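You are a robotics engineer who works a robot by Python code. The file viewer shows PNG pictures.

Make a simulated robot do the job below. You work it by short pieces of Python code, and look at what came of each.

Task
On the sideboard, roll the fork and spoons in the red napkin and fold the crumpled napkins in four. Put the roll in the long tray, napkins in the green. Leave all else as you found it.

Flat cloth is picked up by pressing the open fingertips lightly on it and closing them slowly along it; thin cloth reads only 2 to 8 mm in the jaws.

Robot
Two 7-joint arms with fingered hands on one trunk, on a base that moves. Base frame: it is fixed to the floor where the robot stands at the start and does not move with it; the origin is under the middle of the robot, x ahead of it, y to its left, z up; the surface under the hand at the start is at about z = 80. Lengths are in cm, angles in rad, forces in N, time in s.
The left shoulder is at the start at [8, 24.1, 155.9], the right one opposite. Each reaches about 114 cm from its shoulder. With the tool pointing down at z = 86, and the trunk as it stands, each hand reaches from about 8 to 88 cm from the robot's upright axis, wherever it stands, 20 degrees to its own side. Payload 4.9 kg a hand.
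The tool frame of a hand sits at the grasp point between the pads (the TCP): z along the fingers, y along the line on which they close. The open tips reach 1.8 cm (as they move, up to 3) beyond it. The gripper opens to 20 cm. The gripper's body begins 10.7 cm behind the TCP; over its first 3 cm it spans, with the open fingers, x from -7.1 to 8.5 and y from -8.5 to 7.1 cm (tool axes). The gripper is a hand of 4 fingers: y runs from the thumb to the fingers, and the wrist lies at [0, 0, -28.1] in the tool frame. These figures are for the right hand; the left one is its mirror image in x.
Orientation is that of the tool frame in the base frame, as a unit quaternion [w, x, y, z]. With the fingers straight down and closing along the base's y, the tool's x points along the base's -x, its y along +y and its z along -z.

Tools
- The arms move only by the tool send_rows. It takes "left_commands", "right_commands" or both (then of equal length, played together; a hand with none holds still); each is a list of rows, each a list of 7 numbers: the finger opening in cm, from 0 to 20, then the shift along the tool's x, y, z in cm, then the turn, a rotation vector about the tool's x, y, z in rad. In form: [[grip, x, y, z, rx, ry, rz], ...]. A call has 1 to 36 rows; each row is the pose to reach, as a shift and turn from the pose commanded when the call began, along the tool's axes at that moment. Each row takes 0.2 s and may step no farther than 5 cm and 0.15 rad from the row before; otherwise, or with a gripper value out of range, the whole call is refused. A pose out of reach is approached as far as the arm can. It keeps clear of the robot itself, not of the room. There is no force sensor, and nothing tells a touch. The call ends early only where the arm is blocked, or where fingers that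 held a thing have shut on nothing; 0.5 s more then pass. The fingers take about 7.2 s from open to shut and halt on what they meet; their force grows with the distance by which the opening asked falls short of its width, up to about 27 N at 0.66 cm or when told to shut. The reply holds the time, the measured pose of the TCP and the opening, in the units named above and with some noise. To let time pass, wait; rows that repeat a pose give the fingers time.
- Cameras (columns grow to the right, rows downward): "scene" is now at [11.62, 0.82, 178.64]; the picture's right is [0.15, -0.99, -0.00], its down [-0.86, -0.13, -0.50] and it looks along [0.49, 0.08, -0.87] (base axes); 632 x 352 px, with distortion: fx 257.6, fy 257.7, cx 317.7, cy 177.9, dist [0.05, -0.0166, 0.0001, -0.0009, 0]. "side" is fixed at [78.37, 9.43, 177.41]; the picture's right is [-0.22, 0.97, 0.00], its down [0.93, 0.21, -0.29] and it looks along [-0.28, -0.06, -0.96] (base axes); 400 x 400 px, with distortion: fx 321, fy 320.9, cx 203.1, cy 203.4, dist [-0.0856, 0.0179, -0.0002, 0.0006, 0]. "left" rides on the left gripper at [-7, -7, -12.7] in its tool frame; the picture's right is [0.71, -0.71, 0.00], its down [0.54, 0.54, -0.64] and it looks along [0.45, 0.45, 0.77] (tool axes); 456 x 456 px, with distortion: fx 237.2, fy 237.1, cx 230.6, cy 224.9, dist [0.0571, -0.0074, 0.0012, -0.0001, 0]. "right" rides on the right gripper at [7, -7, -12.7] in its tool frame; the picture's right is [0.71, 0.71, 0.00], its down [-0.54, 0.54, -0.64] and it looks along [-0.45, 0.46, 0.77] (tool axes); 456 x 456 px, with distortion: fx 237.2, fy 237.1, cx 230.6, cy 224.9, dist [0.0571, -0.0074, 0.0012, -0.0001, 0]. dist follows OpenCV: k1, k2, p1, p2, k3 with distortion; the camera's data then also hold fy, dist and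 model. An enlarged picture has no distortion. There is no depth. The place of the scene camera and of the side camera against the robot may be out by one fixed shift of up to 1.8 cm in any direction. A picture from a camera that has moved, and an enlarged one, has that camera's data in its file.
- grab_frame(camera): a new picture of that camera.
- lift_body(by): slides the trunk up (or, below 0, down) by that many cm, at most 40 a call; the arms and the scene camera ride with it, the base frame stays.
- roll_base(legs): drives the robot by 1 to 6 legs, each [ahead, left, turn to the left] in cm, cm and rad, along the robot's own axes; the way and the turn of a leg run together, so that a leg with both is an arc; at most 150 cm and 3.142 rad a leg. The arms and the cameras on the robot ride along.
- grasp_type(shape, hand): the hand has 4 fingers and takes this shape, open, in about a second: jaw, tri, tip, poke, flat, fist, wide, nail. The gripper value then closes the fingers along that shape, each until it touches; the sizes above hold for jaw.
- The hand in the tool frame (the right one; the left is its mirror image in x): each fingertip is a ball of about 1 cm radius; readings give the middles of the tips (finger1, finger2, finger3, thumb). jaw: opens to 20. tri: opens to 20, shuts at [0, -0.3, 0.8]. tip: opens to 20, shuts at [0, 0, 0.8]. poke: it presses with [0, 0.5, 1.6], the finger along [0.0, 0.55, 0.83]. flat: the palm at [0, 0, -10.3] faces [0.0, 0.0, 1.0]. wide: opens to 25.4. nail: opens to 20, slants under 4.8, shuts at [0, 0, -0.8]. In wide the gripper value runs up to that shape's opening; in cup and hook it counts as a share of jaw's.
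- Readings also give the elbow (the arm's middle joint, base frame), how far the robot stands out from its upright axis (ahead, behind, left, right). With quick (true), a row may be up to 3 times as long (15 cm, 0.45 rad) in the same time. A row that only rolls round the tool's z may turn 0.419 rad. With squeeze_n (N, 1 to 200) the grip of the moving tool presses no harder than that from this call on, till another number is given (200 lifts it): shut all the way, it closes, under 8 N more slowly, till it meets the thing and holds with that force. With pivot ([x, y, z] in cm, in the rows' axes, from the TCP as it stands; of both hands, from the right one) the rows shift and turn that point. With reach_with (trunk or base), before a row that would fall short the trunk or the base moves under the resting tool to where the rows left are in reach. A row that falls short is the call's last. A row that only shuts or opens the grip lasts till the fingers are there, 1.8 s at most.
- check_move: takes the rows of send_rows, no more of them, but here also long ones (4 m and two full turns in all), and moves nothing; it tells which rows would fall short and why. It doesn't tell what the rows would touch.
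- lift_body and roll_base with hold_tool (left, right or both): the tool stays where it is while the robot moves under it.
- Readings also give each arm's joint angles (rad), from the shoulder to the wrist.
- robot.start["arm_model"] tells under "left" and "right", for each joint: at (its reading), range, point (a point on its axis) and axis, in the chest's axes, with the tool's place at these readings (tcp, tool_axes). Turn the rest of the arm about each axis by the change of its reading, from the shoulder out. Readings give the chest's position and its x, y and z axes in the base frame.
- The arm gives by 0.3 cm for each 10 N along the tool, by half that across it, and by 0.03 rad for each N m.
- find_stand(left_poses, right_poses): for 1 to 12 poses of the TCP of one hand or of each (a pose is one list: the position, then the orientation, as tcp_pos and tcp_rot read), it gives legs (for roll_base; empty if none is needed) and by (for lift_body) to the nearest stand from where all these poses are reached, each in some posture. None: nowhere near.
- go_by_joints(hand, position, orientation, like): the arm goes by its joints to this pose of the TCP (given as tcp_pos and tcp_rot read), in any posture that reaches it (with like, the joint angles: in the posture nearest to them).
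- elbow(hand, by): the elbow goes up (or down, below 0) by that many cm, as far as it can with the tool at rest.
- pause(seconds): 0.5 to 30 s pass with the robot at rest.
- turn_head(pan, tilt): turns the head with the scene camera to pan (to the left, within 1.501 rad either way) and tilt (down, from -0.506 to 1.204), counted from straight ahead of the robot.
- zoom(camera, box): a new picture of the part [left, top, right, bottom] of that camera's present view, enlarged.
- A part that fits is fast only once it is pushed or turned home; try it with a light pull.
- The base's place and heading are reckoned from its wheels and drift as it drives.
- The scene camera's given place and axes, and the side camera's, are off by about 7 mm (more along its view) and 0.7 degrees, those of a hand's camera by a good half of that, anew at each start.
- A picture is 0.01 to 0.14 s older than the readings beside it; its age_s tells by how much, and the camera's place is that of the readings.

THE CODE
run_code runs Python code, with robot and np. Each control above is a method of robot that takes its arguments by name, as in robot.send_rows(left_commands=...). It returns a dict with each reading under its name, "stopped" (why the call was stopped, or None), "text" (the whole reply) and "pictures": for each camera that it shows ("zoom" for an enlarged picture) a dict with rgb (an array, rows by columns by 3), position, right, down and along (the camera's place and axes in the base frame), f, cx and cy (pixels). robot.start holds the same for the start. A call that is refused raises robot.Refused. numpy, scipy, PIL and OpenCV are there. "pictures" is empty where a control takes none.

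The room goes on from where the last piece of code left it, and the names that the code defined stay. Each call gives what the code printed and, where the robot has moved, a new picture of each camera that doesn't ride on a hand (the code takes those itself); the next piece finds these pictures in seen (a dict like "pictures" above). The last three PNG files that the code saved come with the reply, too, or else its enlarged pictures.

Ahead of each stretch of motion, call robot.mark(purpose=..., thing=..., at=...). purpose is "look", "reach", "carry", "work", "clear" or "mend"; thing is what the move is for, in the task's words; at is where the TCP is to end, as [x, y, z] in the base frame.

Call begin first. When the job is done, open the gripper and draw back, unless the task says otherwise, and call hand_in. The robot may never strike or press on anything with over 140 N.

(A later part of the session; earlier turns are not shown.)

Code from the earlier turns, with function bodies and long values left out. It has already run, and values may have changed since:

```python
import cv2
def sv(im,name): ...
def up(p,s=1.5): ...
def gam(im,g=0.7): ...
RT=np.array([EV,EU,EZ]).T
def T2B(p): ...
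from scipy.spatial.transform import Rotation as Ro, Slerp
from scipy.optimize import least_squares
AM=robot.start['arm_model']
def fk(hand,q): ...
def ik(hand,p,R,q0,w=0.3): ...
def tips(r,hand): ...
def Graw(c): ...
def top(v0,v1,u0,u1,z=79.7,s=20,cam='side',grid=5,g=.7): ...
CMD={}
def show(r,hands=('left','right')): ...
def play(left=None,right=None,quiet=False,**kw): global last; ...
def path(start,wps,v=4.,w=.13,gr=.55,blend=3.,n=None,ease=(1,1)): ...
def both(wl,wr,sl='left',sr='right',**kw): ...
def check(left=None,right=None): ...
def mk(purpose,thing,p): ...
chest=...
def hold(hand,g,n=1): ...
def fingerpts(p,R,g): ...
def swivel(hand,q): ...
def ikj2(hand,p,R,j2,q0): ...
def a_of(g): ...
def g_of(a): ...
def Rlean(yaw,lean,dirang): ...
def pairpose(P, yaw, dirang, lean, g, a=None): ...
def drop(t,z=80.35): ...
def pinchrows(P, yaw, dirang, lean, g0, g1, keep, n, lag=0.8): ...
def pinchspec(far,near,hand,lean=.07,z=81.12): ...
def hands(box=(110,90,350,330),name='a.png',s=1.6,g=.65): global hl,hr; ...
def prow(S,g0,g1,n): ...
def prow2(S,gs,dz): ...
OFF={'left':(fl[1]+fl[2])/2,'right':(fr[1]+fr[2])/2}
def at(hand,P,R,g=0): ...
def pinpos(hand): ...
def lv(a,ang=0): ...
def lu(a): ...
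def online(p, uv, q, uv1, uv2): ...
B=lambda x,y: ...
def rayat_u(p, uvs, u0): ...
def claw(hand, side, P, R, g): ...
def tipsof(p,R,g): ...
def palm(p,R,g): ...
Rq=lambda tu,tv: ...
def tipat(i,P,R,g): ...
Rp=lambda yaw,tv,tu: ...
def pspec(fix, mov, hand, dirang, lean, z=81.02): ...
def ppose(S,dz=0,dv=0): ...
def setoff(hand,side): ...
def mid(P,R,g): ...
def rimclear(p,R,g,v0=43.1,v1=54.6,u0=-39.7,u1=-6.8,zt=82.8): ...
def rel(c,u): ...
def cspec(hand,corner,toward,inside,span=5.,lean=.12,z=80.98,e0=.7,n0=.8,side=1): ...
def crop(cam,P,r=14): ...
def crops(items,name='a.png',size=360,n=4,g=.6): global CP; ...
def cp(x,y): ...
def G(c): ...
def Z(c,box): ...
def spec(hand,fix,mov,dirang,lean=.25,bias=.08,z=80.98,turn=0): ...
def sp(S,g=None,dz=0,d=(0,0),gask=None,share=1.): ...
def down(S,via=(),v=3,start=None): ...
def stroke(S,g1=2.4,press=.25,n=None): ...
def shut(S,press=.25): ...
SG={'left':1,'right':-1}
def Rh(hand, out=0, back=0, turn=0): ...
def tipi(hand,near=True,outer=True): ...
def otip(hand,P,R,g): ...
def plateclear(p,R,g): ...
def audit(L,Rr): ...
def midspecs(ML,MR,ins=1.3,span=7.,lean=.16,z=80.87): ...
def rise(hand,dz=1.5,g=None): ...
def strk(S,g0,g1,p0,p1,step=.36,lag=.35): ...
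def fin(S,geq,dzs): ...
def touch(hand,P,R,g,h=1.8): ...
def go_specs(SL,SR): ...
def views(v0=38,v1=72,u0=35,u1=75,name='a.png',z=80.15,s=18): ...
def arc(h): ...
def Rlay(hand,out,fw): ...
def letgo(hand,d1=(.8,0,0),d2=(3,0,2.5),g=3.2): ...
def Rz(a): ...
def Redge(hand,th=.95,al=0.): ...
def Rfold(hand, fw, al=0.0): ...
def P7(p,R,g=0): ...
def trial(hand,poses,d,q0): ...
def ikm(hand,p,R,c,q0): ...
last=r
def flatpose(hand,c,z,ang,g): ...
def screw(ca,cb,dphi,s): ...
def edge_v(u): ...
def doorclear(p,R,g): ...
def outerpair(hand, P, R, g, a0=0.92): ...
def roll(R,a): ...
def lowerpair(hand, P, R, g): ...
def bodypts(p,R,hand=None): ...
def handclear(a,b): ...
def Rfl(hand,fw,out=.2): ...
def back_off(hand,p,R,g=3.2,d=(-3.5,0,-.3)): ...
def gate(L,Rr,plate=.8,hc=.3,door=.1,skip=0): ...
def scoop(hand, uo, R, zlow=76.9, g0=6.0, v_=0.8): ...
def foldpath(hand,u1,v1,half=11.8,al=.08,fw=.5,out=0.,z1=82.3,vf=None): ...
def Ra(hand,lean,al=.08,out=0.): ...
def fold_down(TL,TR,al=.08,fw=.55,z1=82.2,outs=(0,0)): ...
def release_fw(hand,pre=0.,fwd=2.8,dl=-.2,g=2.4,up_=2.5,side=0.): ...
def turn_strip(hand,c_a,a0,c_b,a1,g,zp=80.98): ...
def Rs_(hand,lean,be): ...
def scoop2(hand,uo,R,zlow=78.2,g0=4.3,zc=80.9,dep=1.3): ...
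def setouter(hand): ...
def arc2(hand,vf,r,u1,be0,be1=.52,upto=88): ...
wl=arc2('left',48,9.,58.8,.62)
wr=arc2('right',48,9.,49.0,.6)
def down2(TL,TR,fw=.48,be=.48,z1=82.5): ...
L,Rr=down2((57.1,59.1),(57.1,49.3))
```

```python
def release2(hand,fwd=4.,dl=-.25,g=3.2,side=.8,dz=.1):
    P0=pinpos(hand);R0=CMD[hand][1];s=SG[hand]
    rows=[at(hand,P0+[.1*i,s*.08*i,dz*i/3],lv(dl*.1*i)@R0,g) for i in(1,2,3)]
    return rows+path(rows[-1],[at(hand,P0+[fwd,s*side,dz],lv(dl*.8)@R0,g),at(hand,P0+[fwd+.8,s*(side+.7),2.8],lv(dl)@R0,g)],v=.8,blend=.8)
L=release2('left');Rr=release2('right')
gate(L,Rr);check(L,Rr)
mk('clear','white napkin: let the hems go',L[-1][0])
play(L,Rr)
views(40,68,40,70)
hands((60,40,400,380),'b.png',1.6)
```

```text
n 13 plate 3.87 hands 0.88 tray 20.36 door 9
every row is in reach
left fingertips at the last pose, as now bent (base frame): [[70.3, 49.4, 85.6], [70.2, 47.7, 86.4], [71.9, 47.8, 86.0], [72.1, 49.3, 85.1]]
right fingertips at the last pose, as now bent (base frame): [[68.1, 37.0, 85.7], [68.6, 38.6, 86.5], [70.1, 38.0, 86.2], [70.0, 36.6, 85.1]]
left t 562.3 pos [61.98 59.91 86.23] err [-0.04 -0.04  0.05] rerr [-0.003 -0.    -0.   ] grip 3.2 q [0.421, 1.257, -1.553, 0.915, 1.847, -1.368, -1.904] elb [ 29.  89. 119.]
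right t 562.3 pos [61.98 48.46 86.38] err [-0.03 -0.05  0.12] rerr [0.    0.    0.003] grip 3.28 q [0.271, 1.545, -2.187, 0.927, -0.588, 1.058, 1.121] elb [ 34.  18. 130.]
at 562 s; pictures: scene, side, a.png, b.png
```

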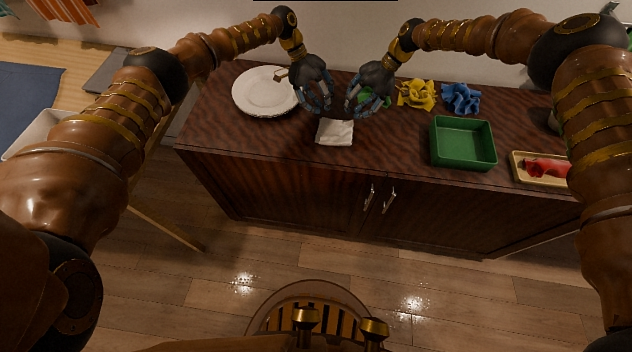

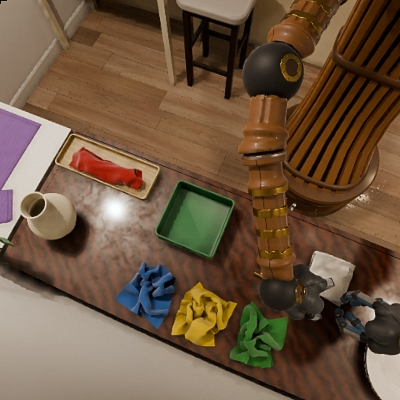

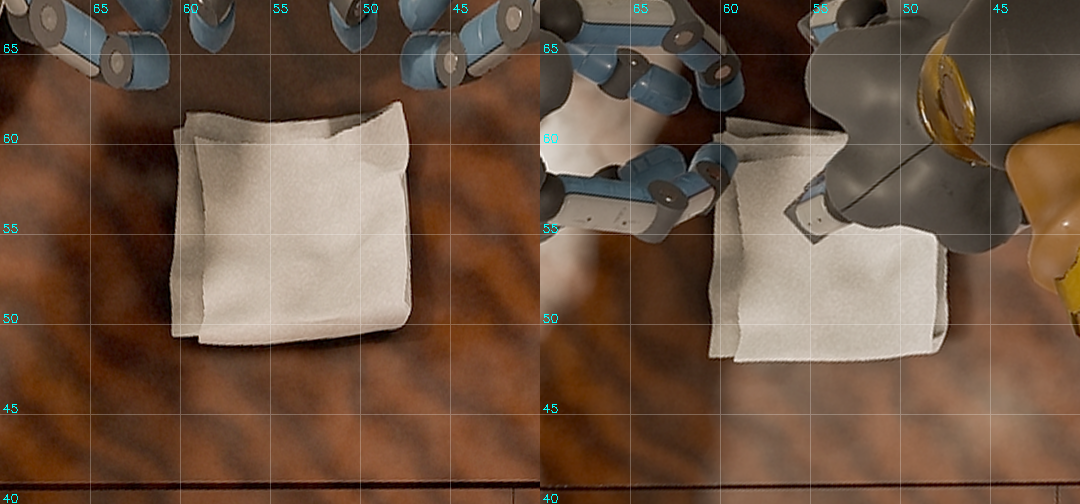

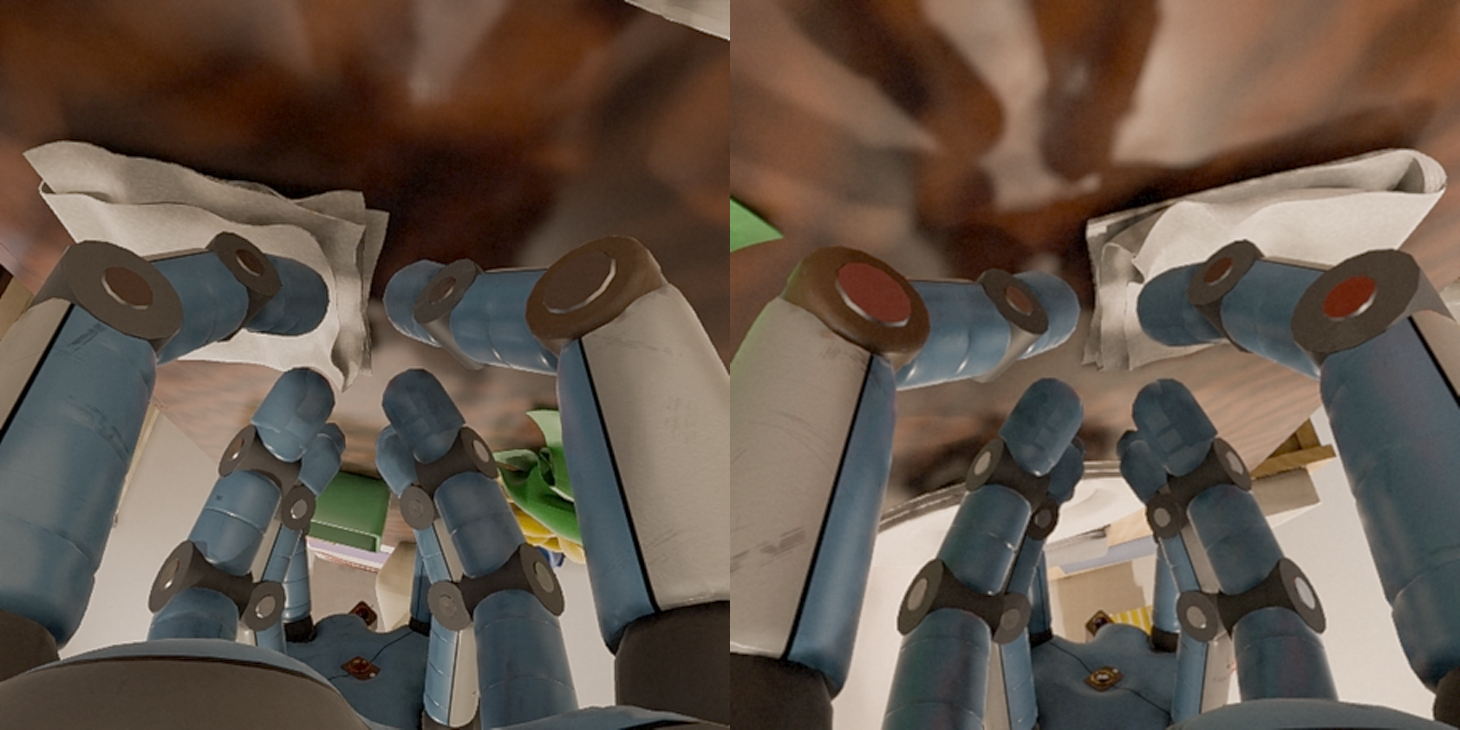

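```python
gq=5.4
wl=[mid([56,70,91],Rh('left',.3,.1),3.2)]
wr=[flatpose('right',(56.6,53.2),84.5,0,gq),flatpose('right',(56.2,53.8),82.6,0,gq),flatpose('right',(56.2,53.8),81.15,0,gq)]
L=path('left',wl,v=3.);Rr=path('right',wr,v=[2,1.5,.5],w=.12,blend=.8,ease=(2,1))
S_=path(Rr[-1],[flatpose('right',(44.6,53.8),81.15,0,gq)],v=1.5)
gate(L,Rr+S_);check(None,Rr+S_)
mk('reach','white napkin: press the folded square',wr[-1][0])
play(L,Rr);print(tips(last,'right').round(2))
mk('work','white napkin: slide its spine over the edge',S_[-1][0])
play(None,S_)
views(32,60,40,70)
```

```text
n 22 plate 3.7 hands 4.0 tray 20.66 door 9
every row is in reach
right fingertips at the last pose, as now bent (base frame): [[50.9, 44.0, 81.2], [51.5, 47.6, 81.2], [55.0, 47.0, 81.2], [54.5, 43.4, 81.2]]
left t 564.8 pos [55.86 70.34 91.72] err [-0.07  0.1  -0.04] rerr [-0.01   0.002  0.003] grip 3.2 q [0.843, 1.382, -1.702, 1.628, 1.529, -1.164, -1.614] elb [ 21. 105. 124.]
right t 564.8 pos [56.12 53.9  82.15] err [-0.08  0.1   0.2 ] rerr [ 0.002  0.001 -0.001] grip 5.54 q [0.105, 1.623, -2.236, 1.25, -1.272, 0.96, 1.836] elb [ 35.  26. 133.]
[[53.51 51.29 81.34]
 [53.49 56.59 81.38]
 [58.81 56.47 81.38]
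 [58.8  51.32 81.34]]
right t 567.3 pos [44.57 53.85 82.13] err [-0.03  0.05  0.18] rerr [ 0.001 -0.002 -0.001] grip 5.58 q [0.173, 1.7, -2.251, 1.646, -1.473, 0.883, 2.194] elb [ 35.  23. 136.]
at 567 s; pictures: scene, side, a.png
```

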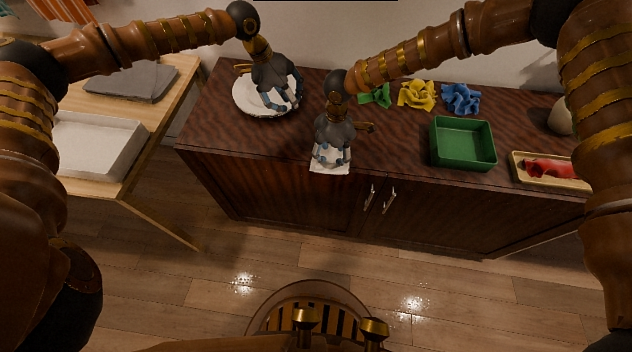

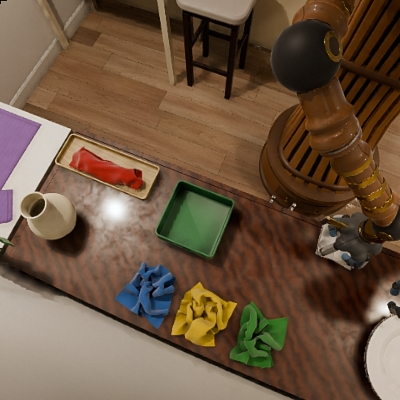

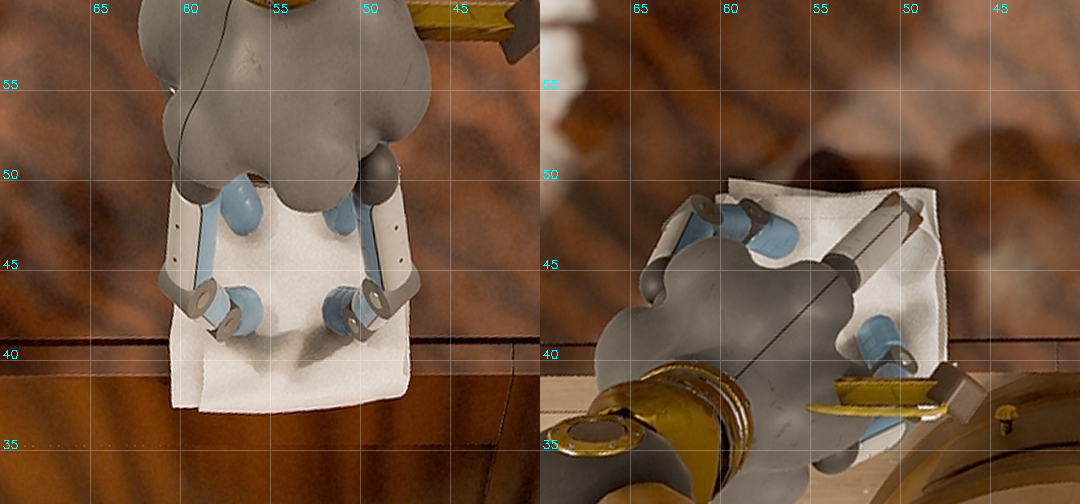

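```python
RRe=Redge('right',.9,.0);ge=5.4
p,R,g=CMD['right']
wr=[(p+[0,0,1.3],R,g),(p+[-2,0,3.2],Rh('right',0,.1),g),mid([36.5,53.5,83.5],Redge('right',.7,0),ge),mid([34.8,53.5,80.5],RRe,ge)]
Rr=path('right',wr,v=[1,2,2.5,2],w=.13,blend=1.)
gate([],Rr);check(None,Rr)
print(last['right_joint angles'])
def simq(hand,poses,q0=None):
    c,C=chest(last);q=np.array(last[hand+'_joint angles'] if q0 is None else q0);o=[]
    for p,R,_ in poses:
        q,e=ik(hand,C.T@(p-c),C.T@R,q,.3);o.append(np.r_[q,e])
    return np.array(o).round(2)
print(simq('right',Rr)[::2])
```

```text
n 11 plate 6.77 hands 5.81 tray 26.94 door 2.43
right hand would fall short: row 10, 11 (row 10: joint 5, 7 at its end (1 is at the shoulder); short by 1.0 cm and 0.052 rad; another posture of the arm reaches the last pose; with reach_with the robot looks for a place from which the rows are in reach)
right fingertips at the last pose, as now bent (base frame): [[41.3, 44.6, 78.5], [42.1, 49.7, 78.5], [45.3, 49.2, 82.6], [44.5, 44.0, 82.6]]
[0.173, 1.7, -2.251, 1.646, -1.473, 0.883, 2.194]
[[ 0.18  1.69 -2.25  1.63 -1.46  0.89  2.17  0.  ]
 [ 0.18  1.75 -2.26  1.73 -1.54  0.87  2.29  0.  ]
 [ 0.17  1.78 -2.28  1.96 -2.    0.92  2.77  0.  ]
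 [ 0.23  1.57 -2.21  2.12 -2.45  1.32  2.99  0.  ]
 [ 0.27  1.31 -2.23  2.16 -2.85  1.67  2.99  0.  ]
 [ 0.2   1.28 -2.24  2.11 -2.85  1.74  2.99  2.94]]
at 567 s; pictures: scene, side
```

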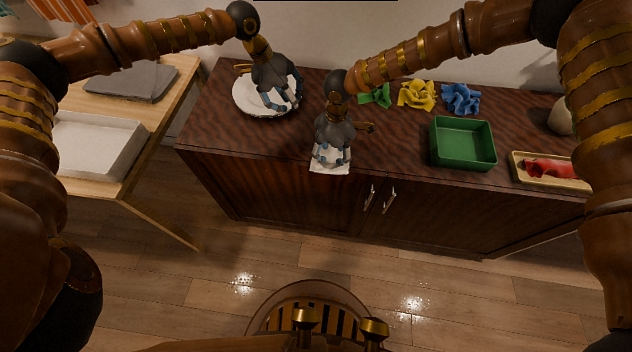

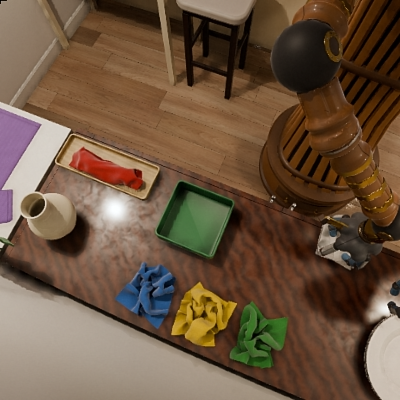

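```python
views(30,92,-10,80,'v.png')
print({h:(CMD[h][0].round(1),CMD[h][2]) for h in CMD})
print(last['text'])
```

```text
{'left': (array([55.9, 70.2, 91.8]), 3.2), 'right': (array([44.6, 53.8, 82. ]), 5.4)}
time_s: 567.3
left_tcp_pos: [66.9, 59.94, 91.72]
left_tcp_rot: [0.132, 0.874, -0.458, 0.093]
left_grip_width: 3.2
left_shape: jaw
left_fingertips: [[-2.58, -0.02, 0.79], [0.07, 2.42, 0.85], [2.61, 0.02, 0.81], [0.0, -2.62, 0.75]]
left_joint angles: [0.843, 1.384, -1.7, 1.628, 1.531, -1.166, -1.616]
left_elbow: [38.4, 100.0, 124.4]
right_tcp_pos: [52.99, 45.59, 82.13]
right_tcp_rot: [0.001, -0.303, 0.953, 0.0]
right_grip_width: 5.58
right_shape: jaw
right_fingertips: [[3.69, 0.0, 0.81], [-0.04, 3.76, 0.78], [-3.72, -0.08, 0.77], [-0.07, -3.72, 0.8]]
right_joint angles: [0.173, 1.7, -2.251, 1.646, -1.473, 0.883, 2.194]
right_elbow: [37.8, 16.4, 136.3]
right joints allow a turn about the tool's z of: [0.873, -5.061]
trunk travel left (down, up): [-34.8, 49.2]
robot x, y, heading: [-9.77, 52.62, -0.156]
stands out: [81.0, 30.0, 62.0, 36.0]
chest position: [-8.99, 52.84, 133.14]
chest axes: [[0.988, -0.1542, -0.0053], [0.1542, 0.988, -0.0013], [0.0055, 0.0005, 1.0]]
head pan, tilt: [0.148, 1.045]
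at 567 s; pictures: none, as the robot has not moved
```

View /tmp/v.png

```text
The path /tmp/v.png does not exist. Please provide a valid path.
```

```python
import os;print(os.getcwd(),os.listdir('.'))
views(30,92,-10,80,'a.png',s=10)
```

```text
/workdir/runs/start0 ['now.json', '.link', 'r.png', '.new', 'a.png', '.mark', 'c.png', 's.png', '.shown', 'z3.png', 'z1.png', 'v.png', 'o1.png', 'l.png', 'printed.txt', 'o2.png', 'pics', 'z2.png', 'b.png']
at 567 s; pictures: a.png
```

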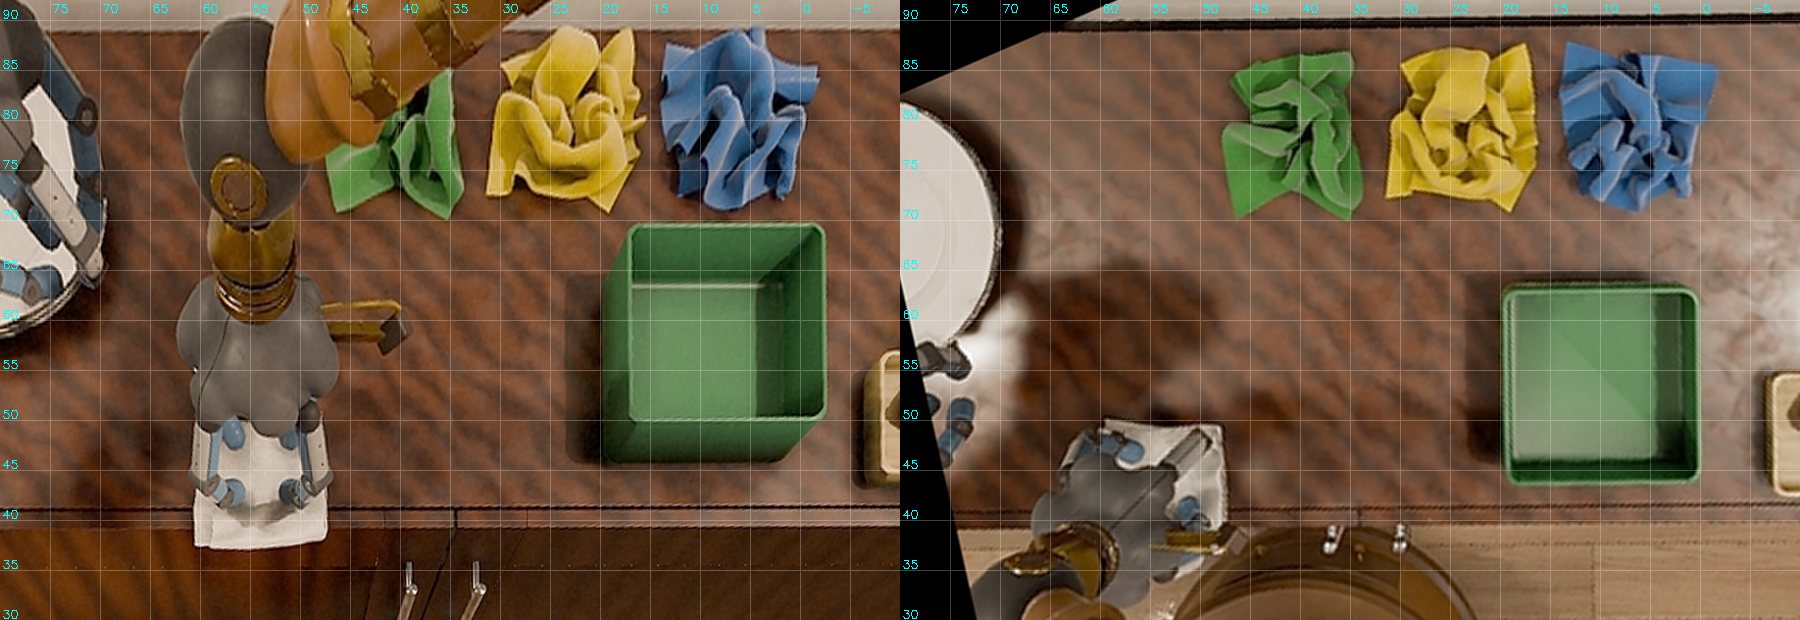

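```python
print(np.array(AM['right']['range']))
c_,C_=chest(last)
def fkT(hand,q):
    a,b,e=fk(hand,q);return c_+C_@a,C_@b
q0=np.array(last['right_joint angles'])
up1=flatpose('right',(42,53.5),89,0,5.4)
qa=simq('right',path('right',[rise('right',2),up1]))[-1][:7];print(qa)
Re=Redge('right',.8,0.0)
pre=mid([31.5,53.6,84.5],Re,5.)
qb,e=ik('right',C_.T@(pre[0]-c_),C_.T@pre[1],np.array([0.73,0.93,-2.17,2.14,-0.14,-1.28,-0.97]),.3);print(qb.round(2),e)
for s in np.linspace(0,1,11):
    q=qa+(qb-qa)*s;p,R=fkT('right',q)
    F=fingerpts(p,R,5.4)+bodypts(p,R,'right')
    print(round(s,1),p.round(1),R[:,2].round(2),'lowest',round(min(x[2]-r for x,r in F),1),'hands',handclear(CMD['left'],(p,R,5.4)))
```

```text
[[-1.8675   1.8675 ]
 [-1.15192  2.16421]
 [-2.56563  2.56563]
 [ 0.03491  2.56563]
 [-2.86234  2.86234]
 [-2.00713  2.00713]
 [-3.00197  3.00197]]
[ 0.23  1.82 -2.18  1.79 -1.41  0.93  2.22]
[ 0.68  0.7  -2.07  2.26 -0.21 -1.83 -0.88] 0.003083428483195445
0.0 [41.5 53.6 89.7] [-0.01  0.   -1.  ] lowest 87.8 hands 6.07
0.1 [34.3 61.2 86.9] [-0.17  0.32 -0.93] lowest 84.0 hands 8.67
0.2 [29.5 68.3 87.9] [-0.23  0.61 -0.76] lowest 84.5 hands 10.56
0.3 [27.7 73.9 91.1] [-0.17  0.83 -0.54] lowest 86.2 hands 12.29
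0.4 [29.  77.  94.7] [ 0.    0.95 -0.33] lowest 87.8 hands 12.59
0.5 [32.2 77.3 97.2] [ 0.24  0.95 -0.18] lowest 88.5 hands 10.0
0.6 [36.  74.9 97.6] [ 0.5   0.86 -0.14] lowest 88.9 hands 7.39
0.7 [38.6 70.4 95.9] [ 0.71  0.68 -0.19] lowest 87.8 hands 6.01
0.8 [38.8 64.9 92.4] [ 0.83  0.45 -0.34] lowest 85.4 hands 7.73
0.9 [36.2 59.  88.4] [ 0.83  0.22 -0.52] lowest 83.0 hands 11.52
1.0 [30.9 53.6 85.1] [ 0.72  0.   -0.7 ] lowest 81.5 hands 18.17
at 567 s; pictures: none, as the robot has not moved
```

```python
def unflip_path(qa,qb,pa,pb,N=24,bump=3.,sh=None):
    out=[];q14=qa[:4].copy()
    for s in np.linspace(0,1,N+1)[1:]:
        qq=qa+(qb-qa)*s
        if sh is not None: qq[4:]=qa[4:]+(qb[4:]-qa[4:])*np.array(sh(s))
        pt=pa+(pb-pa)*s+[0,0,bump*np.sin(np.pi*s)]
        f=lambda x:np.r_[fkT('right',np.r_[x,qq[4:]])[0]-pt,3*(x-qq[:4])]
        rg=np.array(AM['right']['range'])[:4]
        x=least_squares(f,np.clip(qq[:4],rg[:,0]+.06,rg[:,1]-.06),bounds=(rg[:,0]+.05,rg[:,1]-.05)).x
        q=np.r_[x,qq[4:]];p,R=fkT('right',q);out.append((p,R,5.2,q))
    return out
U=unflip_path(qa,qb,up1[0],pre[0])
prev=up1
for p,R,g,q in U:
    F=fingerpts(p,R,g)+bodypts(p,R,'right')
    print(p.round(1),R[:,2].round(2),q.round(2),'low',round(min(x[2]-r for x,r in F),1),'step',Ro.from_matrix(prev[1].T@R).as_rotvec().round(2));prev=(p,R)
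check(None,[rise('right',2),up1]+[u[:3] for u in U])
```

```text
[41.5 53.5 90. ] [-0.03  0.12 -0.99] [ 0.29  1.83 -2.18  1.82 -1.36  0.81  2.09] low 87.8 step [-0.1  -0.06 -0.06]
[41.1 53.5 90.2] [-0.05  0.23 -0.97] [ 0.36  1.83 -2.19  1.85 -1.31  0.7   1.96] low 87.7 step [-0.09 -0.08 -0.05]
[40.6 53.5 90.3] [-0.06  0.35 -0.94] [ 0.42  1.82 -2.19  1.88 -1.26  0.58  1.83] low 87.7 step [-0.08 -0.09 -0.04]
[40.2 53.6 90.5] [-0.05  0.46 -0.89] [ 0.49  1.8  -2.2   1.91 -1.21  0.47  1.7 ] low 87.5 step [-0.07 -0.1  -0.03]
[39.7 53.6 90.6] [-0.03  0.56 -0.83] [ 0.55  1.77 -2.22  1.94 -1.16  0.35  1.57] low 87.3 step [-0.05 -0.11 -0.03]
[39.3 53.6 90.7] [ 0.    0.65 -0.76] [ 0.6   1.74 -2.23  1.98 -1.11  0.24  1.44] low 87.1 step [-0.03 -0.11 -0.02]
[38.8 53.6 90.7] [ 0.05  0.72 -0.69] [ 0.65  1.7  -2.25  2.01 -1.06  0.12  1.32] low 86.5 step [-0.01 -0.11 -0.02]
[38.3 53.6 90.8] [ 0.11  0.77 -0.62] [ 0.7   1.66 -2.28  2.04 -1.01  0.01  1.19] low 86.0 step [ 0.   -0.11 -0.02]
[37.9 53.6 90.7] [ 0.18  0.81 -0.56] [ 0.74  1.62 -2.3   2.08 -0.96 -0.11  1.06] low 85.5 step [ 0.02 -0.1  -0.01]
[37.4 53.6 90.7] [ 0.25  0.83 -0.5 ] [ 0.77  1.58 -2.33  2.11 -0.91 -0.22  0.93] low 85.1 step [ 0.04 -0.09 -0.01]
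[37.  53.6 90.6] [ 0.33  0.83 -0.45] [ 0.79  1.53 -2.35  2.15 -0.86 -0.34  0.8 ] low 84.7 step [ 0.05 -0.08 -0.01]
[36.5 53.7 90.4] [ 0.4   0.82 -0.41] [ 0.81  1.48 -2.37  2.18 -0.81 -0.45  0.67] low 84.1 step [ 0.06 -0.06 -0.02]
[36.1 53.7 90.2] [ 0.48  0.79 -0.39] [ 0.83  1.43 -2.39  2.21 -0.76 -0.57  0.54] low 83.6 step [ 0.07 -0.04 -0.02]
[35.6 53.7 89.9] [ 0.55  0.75 -0.37] [ 0.84  1.37 -2.41  2.24 -0.71 -0.68  0.41] low 83.1 step [ 0.08 -0.03 -0.02]
[35.2 53.7 89.6] [ 0.61  0.7  -0.37] [ 0.85  1.32 -2.41  2.26 -0.66 -0.8   0.28] low 82.8 step [ 0.08 -0.01 -0.03]
[34.7 53.7 89.2] [ 0.67  0.64 -0.38] [ 0.85  1.26 -2.42  2.29 -0.61 -0.91  0.15] low 82.4 step [ 0.08  0.   -0.03]
[34.2 53.7 88.8] [ 0.71  0.58 -0.39] [ 0.85  1.19 -2.41  2.31 -0.56 -1.03  0.02] low 82.2 step [ 0.08  0.02 -0.03]
[33.8 53.7 88.3] [ 0.75  0.51 -0.42] [ 0.84  1.13 -2.39  2.32 -0.51 -1.14 -0.11] low 82.0 step [ 0.08  0.04 -0.04]
[33.3 53.7 87.8] [ 0.78  0.43 -0.45] [ 0.83  1.06 -2.37  2.33 -0.46 -1.26 -0.24] low 81.8 step [ 0.07  0.05 -0.04]
[32.8 53.7 87.3] [ 0.8   0.35 -0.49] [ 0.82  0.99 -2.34  2.33 -0.41 -1.37 -0.37] low 81.6 step [ 0.06  0.06 -0.05]
[32.4 53.7 86.8] [ 0.8   0.27 -0.54] [ 0.8   0.91 -2.29  2.33 -0.36 -1.49 -0.49] low 81.5 step [ 0.06  0.08 -0.05]
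[31.9 53.7 86.2] [ 0.79  0.18 -0.59] [ 0.78  0.84 -2.23  2.31 -0.31 -1.6  -0.62] low 81.4 step [ 0.05  0.09 -0.05]
[31.4 53.6 85.6] [ 0.76  0.09 -0.64] [ 0.74  0.76 -2.16  2.29 -0.26 -1.72 -0.75] low 81.4 step [ 0.03  0.1  -0.06]
[30.9 53.6 85.1] [ 0.72  0.   -0.7 ] [ 0.68  0.7  -2.07  2.26 -0.21 -1.83 -0.88] low 81.6 step [ 0.02  0.11 -0.07]
right hand would fall short: row 19, 20, 21, 22, 23, 24, 25, 26 (row 19: joint 1, 5 at its end (1 is at the shoulder); short by 0.7 cm and 0.105 rad; another posture of the arm reaches the last pose; with reach_with the robot looks for a place from which the rows are in reach)
right fingertips at the last pose, as now bent (base frame): [[37.8, 45.3, 82.6], [38.7, 50.4, 82.6], [42.3, 49.8, 86.4], [41.4, 44.6, 86.4]]
at 567 s; pictures: scene, side
```

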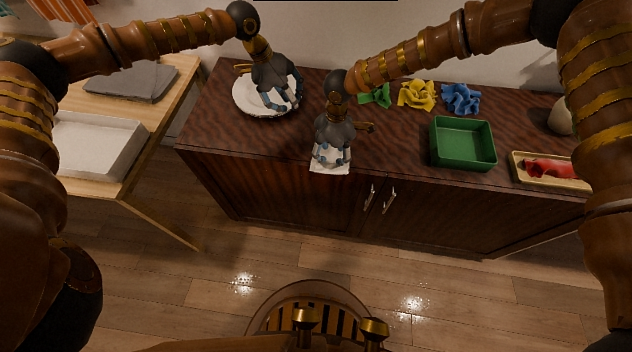

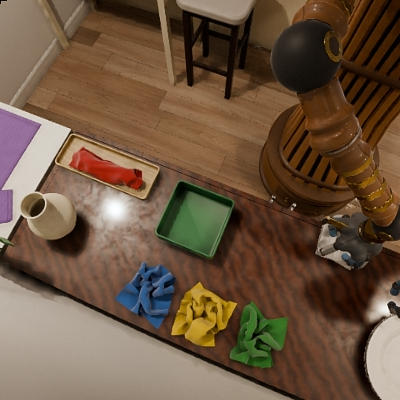

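```python
up1=flatpose('right',(42,53.5),90,0,5.4)
qa=simq('right',path('right',[rise('right',2),up1]))[-1][:7]
U=unflip_path(qa,qb,up1[0],pre[0]+[0,0,2],bump=3.5)
for k in (12,15,18,23):
    qe=U[k][3];P=[];lo=99;hc=99
    for s in np.linspace(0,1,21):
        p,R=fkT('right',qa+(qe-qa)*s);P.append(p);F=fingerpts(p,R,5.4)+bodypts(p,R,'right')
        lo=min(lo,min(x[2]-r for x,r in F));hc=min(hc,handclear(CMD['left'],(p,R,5.4)))
    P=np.array(P);d=P[-1]-P[0];d/=np.linalg.norm(d);dev=np.linalg.norm((P-P[0])-np.outer((P-P[0])@d,d),axis=1).max()
    print(k,qe.round(2),U[k][0].round(1),'dev',dev.round(1),'low',round(lo,1),'hands',hc,'mid',P[10].round(1))
hands(box=(60,40,420,400),s=1.2)
```

```text
12 [ 0.85  1.45 -2.37  2.24 -0.75 -0.56  0.54] [36.1 53.7 92.2] dev 7.3 low 83.5 hands 5.43 mid [31.3 58.6 87.7]
15 [ 0.86  1.27 -2.4   2.32 -0.61 -0.91  0.15] [34.7 53.7 91.3] dev 9.6 low 83.1 hands 5.43 mid [28.8 62.7 88.5]
18 [ 0.85  1.07 -2.36  2.36 -0.46 -1.25 -0.24] [33.3 53.7 89.9] dev 14.2 low 83.3 hands 5.43 mid [27.9 67.7 90.8]
23 [ 0.7   0.71 -2.06  2.3  -0.21 -1.83 -0.88] [30.9 53.6 87. ] dev 25.8 low 83.3 hands 5.43 mid [31.8 77.2 98.5]
at 567 s; pictures: a.png
```

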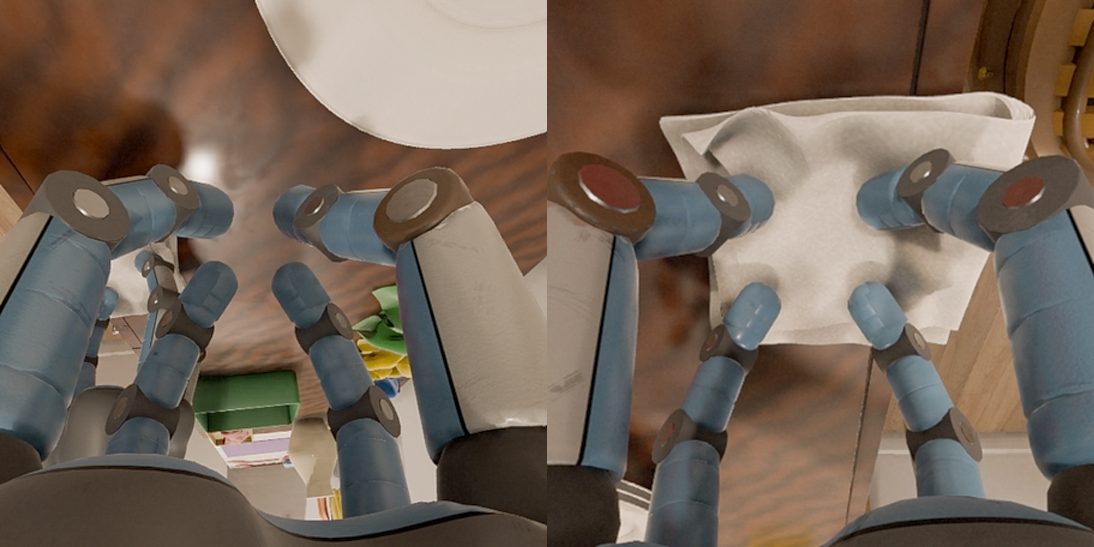

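```python
mk('reach','white napkin',[38.4,53.7,80.6])
up1=flatpose('right',(42.5,53.6),91,0,5.4)
rows=path('right',[rise('right',2.2),up1],v=[1.5,3],blend=1.5,ease=(1,1))
play(right=rows)
qa=np.array(last['right_joint angles'])
U=unflip_path(qa,qb,up1[0],pre[0]+[0,0,2],bump=3.5)
p,R,g,qe=U[17]
quat=np.roll(Ro.from_matrix(RT@R).as_quat(),1)
print(p,qe.round(2))
r=robot.go_by_joints(hand='right',position=[float(x) for x in T2B(p)],orientation=[float(x) for x in quat],like=[float(x) for x in qe])
last=r;CMD['right']=[p,R,5.4];show(r)
views(30,60,38,68,s=22)
```

```text
right t 569.6 pos [42.44 53.64 91.85] err [-0.06  0.04  0.05] rerr [ 0.002  0.001 -0.001] grip 5.34 q [0.236, 1.857, -2.155, 1.801, -1.388, 0.948, 2.224] elb [ 33.  20. 144.]
[33.9046025  53.71038108 90.68091881] [ 0.86  1.15 -2.37  2.36 -0.5  -1.14 -0.11]
left t 573.9 pos [55.85 70.29 91.74] err [-0.07  0.05 -0.02] rerr [-0.008 -0.     0.002] grip 3.2 q [0.841, 1.384, -1.7, 1.625, 1.532, -1.168, -1.618] elb [ 21. 105. 124.]
right t 573.9 pos [33.88 53.67 90.65] err [-0.03 -0.04 -0.03] rerr [-0.002 -0.002  0.   ] grip 5.34 q [0.86, 1.129, -2.372, 2.365, -0.503, -1.152, -0.133] elb [ 18.  -1. 111.]
at 574 s; pictures: scene, side, a.png
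```

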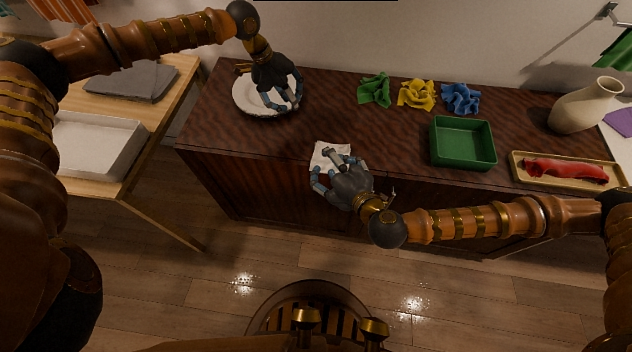

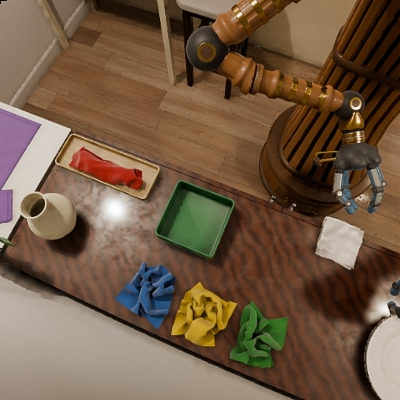

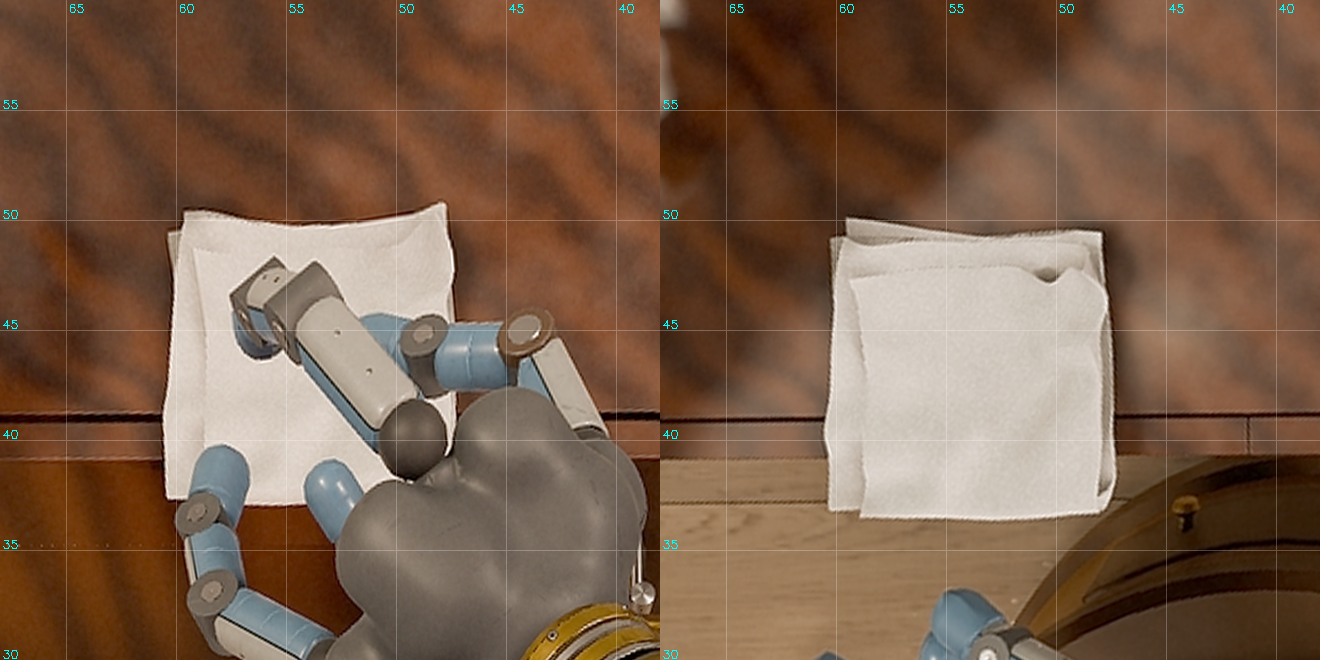

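```python
def spine_rows(uc,hand='right',th=.92,g0=8.5,via=None):
    R=Redge(hand,th,0.);ev=edge_v(uc)
    w=(via or [])+[lowerpair(hand,[ev-5.6,uc,78.6],R,g0),lowerpair(hand,[ev-1.25,uc,78.0],R,g0)]
    a=path(hand,w,v=[3.]*(len(w)-1)+[1.3],w=.13,blend=2.,ease=(1,1))
    b=path(a[-1],[lowerpair(hand,[ev-1.2,uc,79.6],R,2.6)],v=1,gr=.55,ease=(0,0))
    return a,b
a_,b_=spine_rows(53.8,via=[lowerpair('right',[31.5,53.8,82.5],Rz(.12)@Redge('right',.98,0),7.5)])
gate([],a_+b_)
check(None,a_+b_)
print(simq('right',a_)[::3])
for p,R,g in a_[::2]+b_[::3]:
    T=np.array([tipat(i,[0,0,0],R,g)[0]*-1+p for i in range(4)]);print(T[np.argsort(T[:,2])][[0,3]].round(1).tolist(),round(g,1))
views(40,70,-4,26,z=86.1,s=22)
```

```text
n 23 plate 6.77 hands 12.23 tray 27.19 door 0.18
every row is in reach
right fingertips at the last pose, as now bent (base frame): [[45.6, 44.2, 78.9], [46.4, 49.3, 78.8], [49.5, 48.8, 83.0], [48.6, 43.7, 82.9]]
[[ 0.85  1.13 -2.36  2.36 -0.47 -1.17 -0.15  0.  ]
 [ 0.64  1.07 -2.29  2.33 -0.29 -1.55 -0.42  0.  ]
 [ 0.49  0.97 -2.18  2.17 -0.16 -1.77 -0.54  0.  ]
 [ 0.49  0.97 -2.12  2.07 -0.11 -1.7  -0.55  0.  ]]
[[33.5, 52.8, 86.7], [35.4, 55.4, 93.5]] 5.5
[[32.9, 51.9, 84.9], [35.2, 56.3, 91.6]] 6.3
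[[32.3, 50.9, 83.2], [35.0, 57.2, 89.2]] 7.1
[[33.0, 50.2, 80.1], [36.9, 57.6, 85.9]] 8.1
[[35.5, 50.1, 78.4], [40.0, 50.1, 84.3]] 8.5
[[37.7, 50.1, 78.0], [42.2, 50.1, 83.9]] 8.5
[[38.0, 50.3, 78.2], [42.3, 50.3, 83.7]] 7.9
[[38.0, 50.8, 78.6], [41.6, 50.8, 83.3]] 6.3
[[38.0, 51.4, 79.0], [40.9, 51.4, 82.8]] 4.7
[[38.0, 52.0, 79.5], [40.2, 52.0, 82.3]] 3.1
at 574 s; pictures: scene, side, a.png
```

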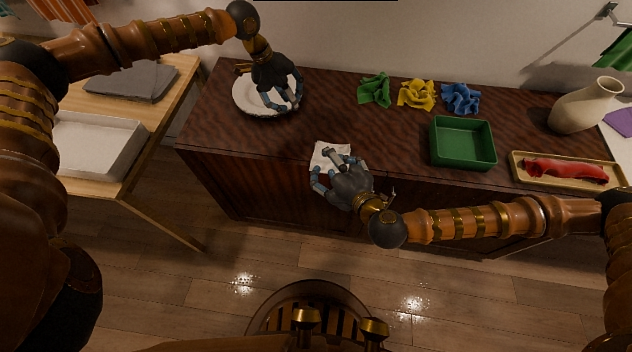

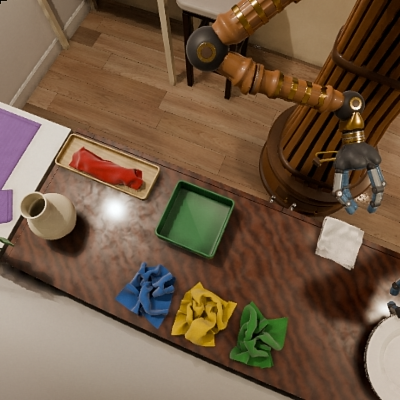

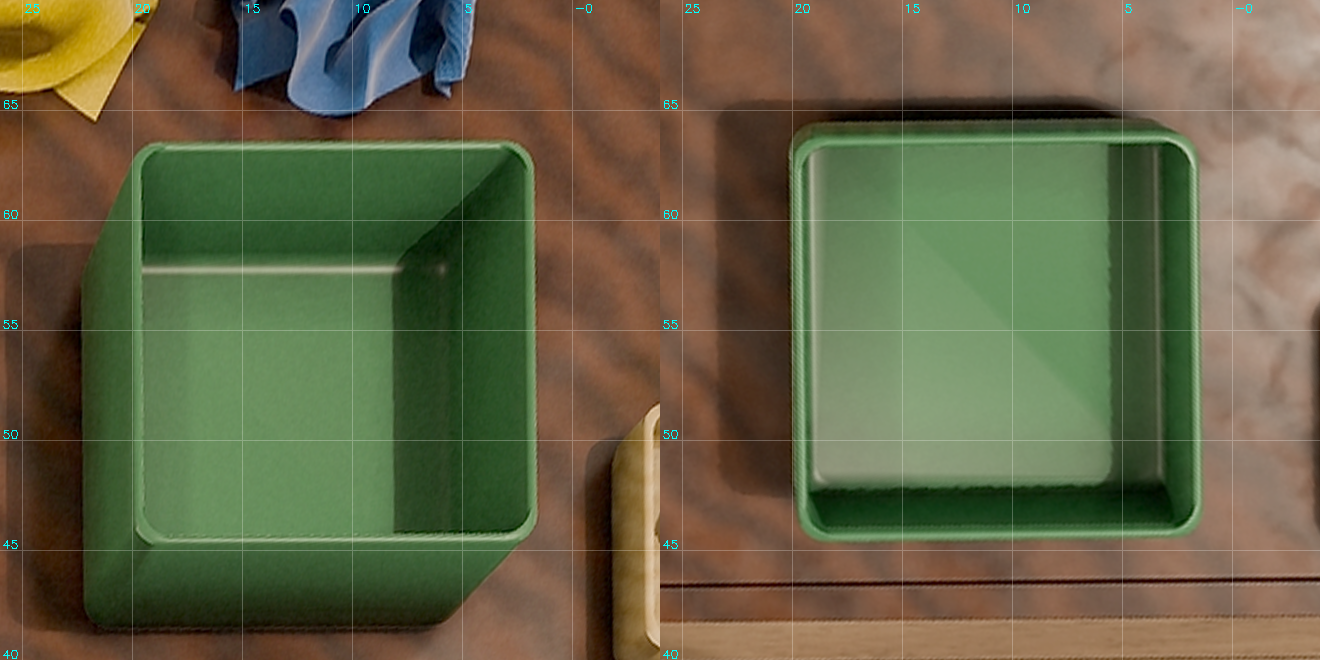

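```python
play(right=a_+b_,squeeze_n=8)
play(right=hold('right',0,2),squeeze_n=8)
OFF['right']=np.array(last['right_fingertips']).mean(0);print(last['right_fingertips'],pinpos('right'))
hr=Z('right',[60,40,420,400])
sv(np.hstack([cv2.resize(gam(up(hr,1.2),.7),(600,600)),top(30,60,38,68,z=80.5,s=20)]),'a.png')
```

```text
right t 578.9 pos [38.29 53.81 81.36] err [-0.12  0.01 -0.02] rerr [-0.002  0.005 -0.001] grip 2.54 q [0.489, 0.953, -2.119, 2.075, -0.119, -1.712, -0.56] elb [ 23.  13. 105.]
right t 580.8 pos [37.78 53.91 81.52] err [-0.62  0.11  0.14] rerr [-0.002  0.012  0.   ] grip 0.0 q [0.489, 0.951, -2.117, 2.084, -0.112, -1.716, -0.564] elb [ 23.  14. 105.]
[[1.36, 0.38, 1.38], [0.37, 1.36, 1.29], [-1.0, 0.01, 1.33], [-0.03, -1.02, 1.08]] [39.26046002 53.8053033  80.40806705]
at 581 s; pictures: scene, side, a.png
```

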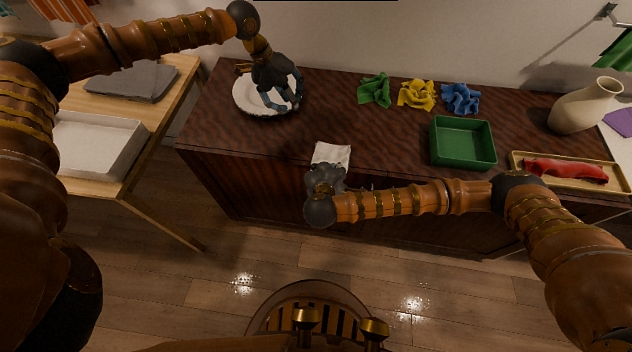

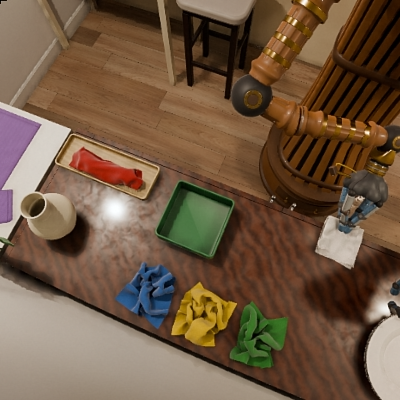

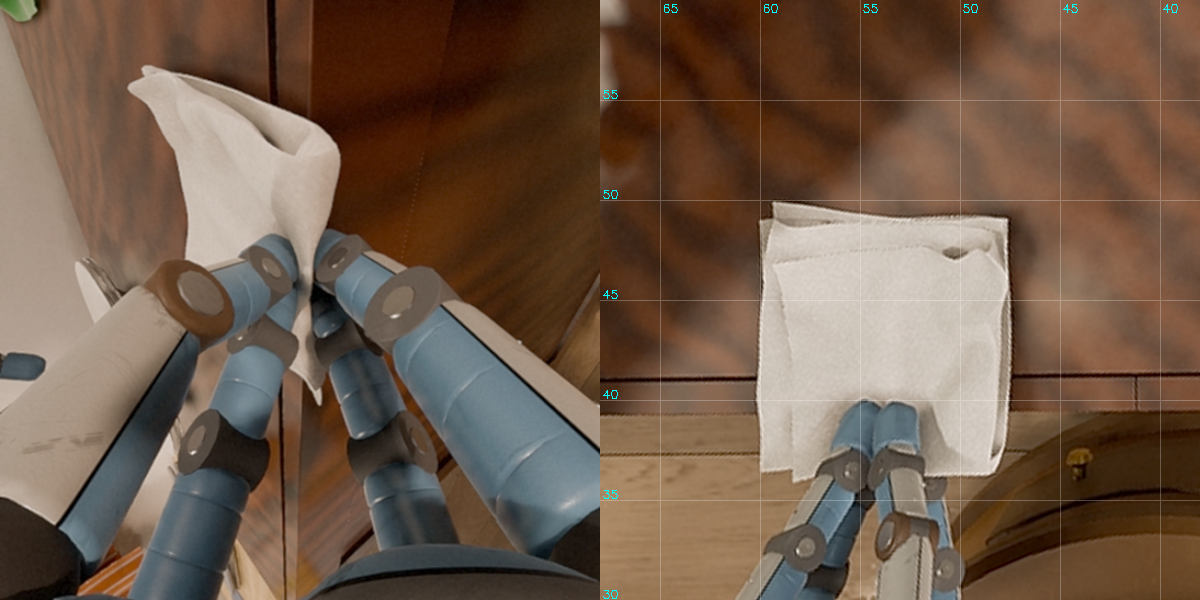

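```python
def trayclear(p,R,g,v0=45.9,v1=63.3,u0=2.1,u1=19.5,zt=86.1,t=.5):
    m=99
    for x,r in fingerpts(p,R,g)+bodypts(p,R,'right'):
        dz=max(0,x[2]-zt);cv,cu=(v0+v1)/2,(u0+u1)/2
        q=np.abs([x[0]-cv,x[1]-cu])-np.array([(v1-v0)/2+t/2,(u1-u0)/2+t/2])+1.2
        sd=np.linalg.norm(np.maximum(q,0))+min(q.max(),0)-1.2
        m=min(m,np.hypot(max(0,abs(sd)-t/2),dz)-r)
    return round(m,2)
def carry_rows(zc=93.,ut=10.8):
    P0=pinpos('right');h='right'
    w=[at(h,P0+[-.8,0,1.6],Redge(h,.9,0),0),at(h,P0+[.5,-.5,8],Redge(h,.65,0),0),at(h,[41.5,P0[1]-6,zc+.8],Redge(h,.4,0),0),at(h,[41.5,ut+4,zc],Redge(h,.08,0),0),at(h,[42.,ut,zc],Redge(h,.05,0),0)]
    return path(h,w,v=[1.2,2.,2.4,3.,1.6],w=.1,blend=3.,ease=(.5,2))
rows=carry_rows()
gate([],rows,door=-1);check(None,rows);print(simq('right',rows)[::5])
mk('carry','white napkin',[57.3,10.8,83])
play(right=rows,squeeze_n=8)
crops([('scene',[42,10.8,87],40),('side',[44,10.8,87],45)],size=600,n=2)
```

```text
n 24 plate 6.77 hands 11.28 tray 6.73 door 0.23
every row is in reach
right fingertips at the last pose, as now bent (base frame): [[42.1, 3.1, 92.8], [42.4, 4.4, 92.9], [44.3, 4.1, 93.0], [44.0, 2.7, 93.2]]
[[ 0.5   0.96 -2.11  2.08 -0.11 -1.7  -0.57  0.  ]
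 [ 0.55  1.03 -1.77  2.2   0.42 -1.76 -0.8   0.  ]
 [ 0.81  1.09 -1.59  2.21  0.84 -1.75 -1.07  0.  ]
 [ 1.11  1.13 -1.58  2.16  1.04 -1.7  -1.37  0.  ]
 [ 1.26  1.18 -1.55  2.    1.19 -1.7  -1.65  0.  ]]
right t 586.5 pos [42.24 10.82 94.23] err [ 0.05  0.02 -0.05] rerr [-0.001 -0.005 -0.005] grip 0.0 q [1.285, 1.246, -1.581, 1.997, 1.23, -1.649, -1.646] elb [  6. -13. 119.]
at 587 s; pictures: scene, side, a.png
```

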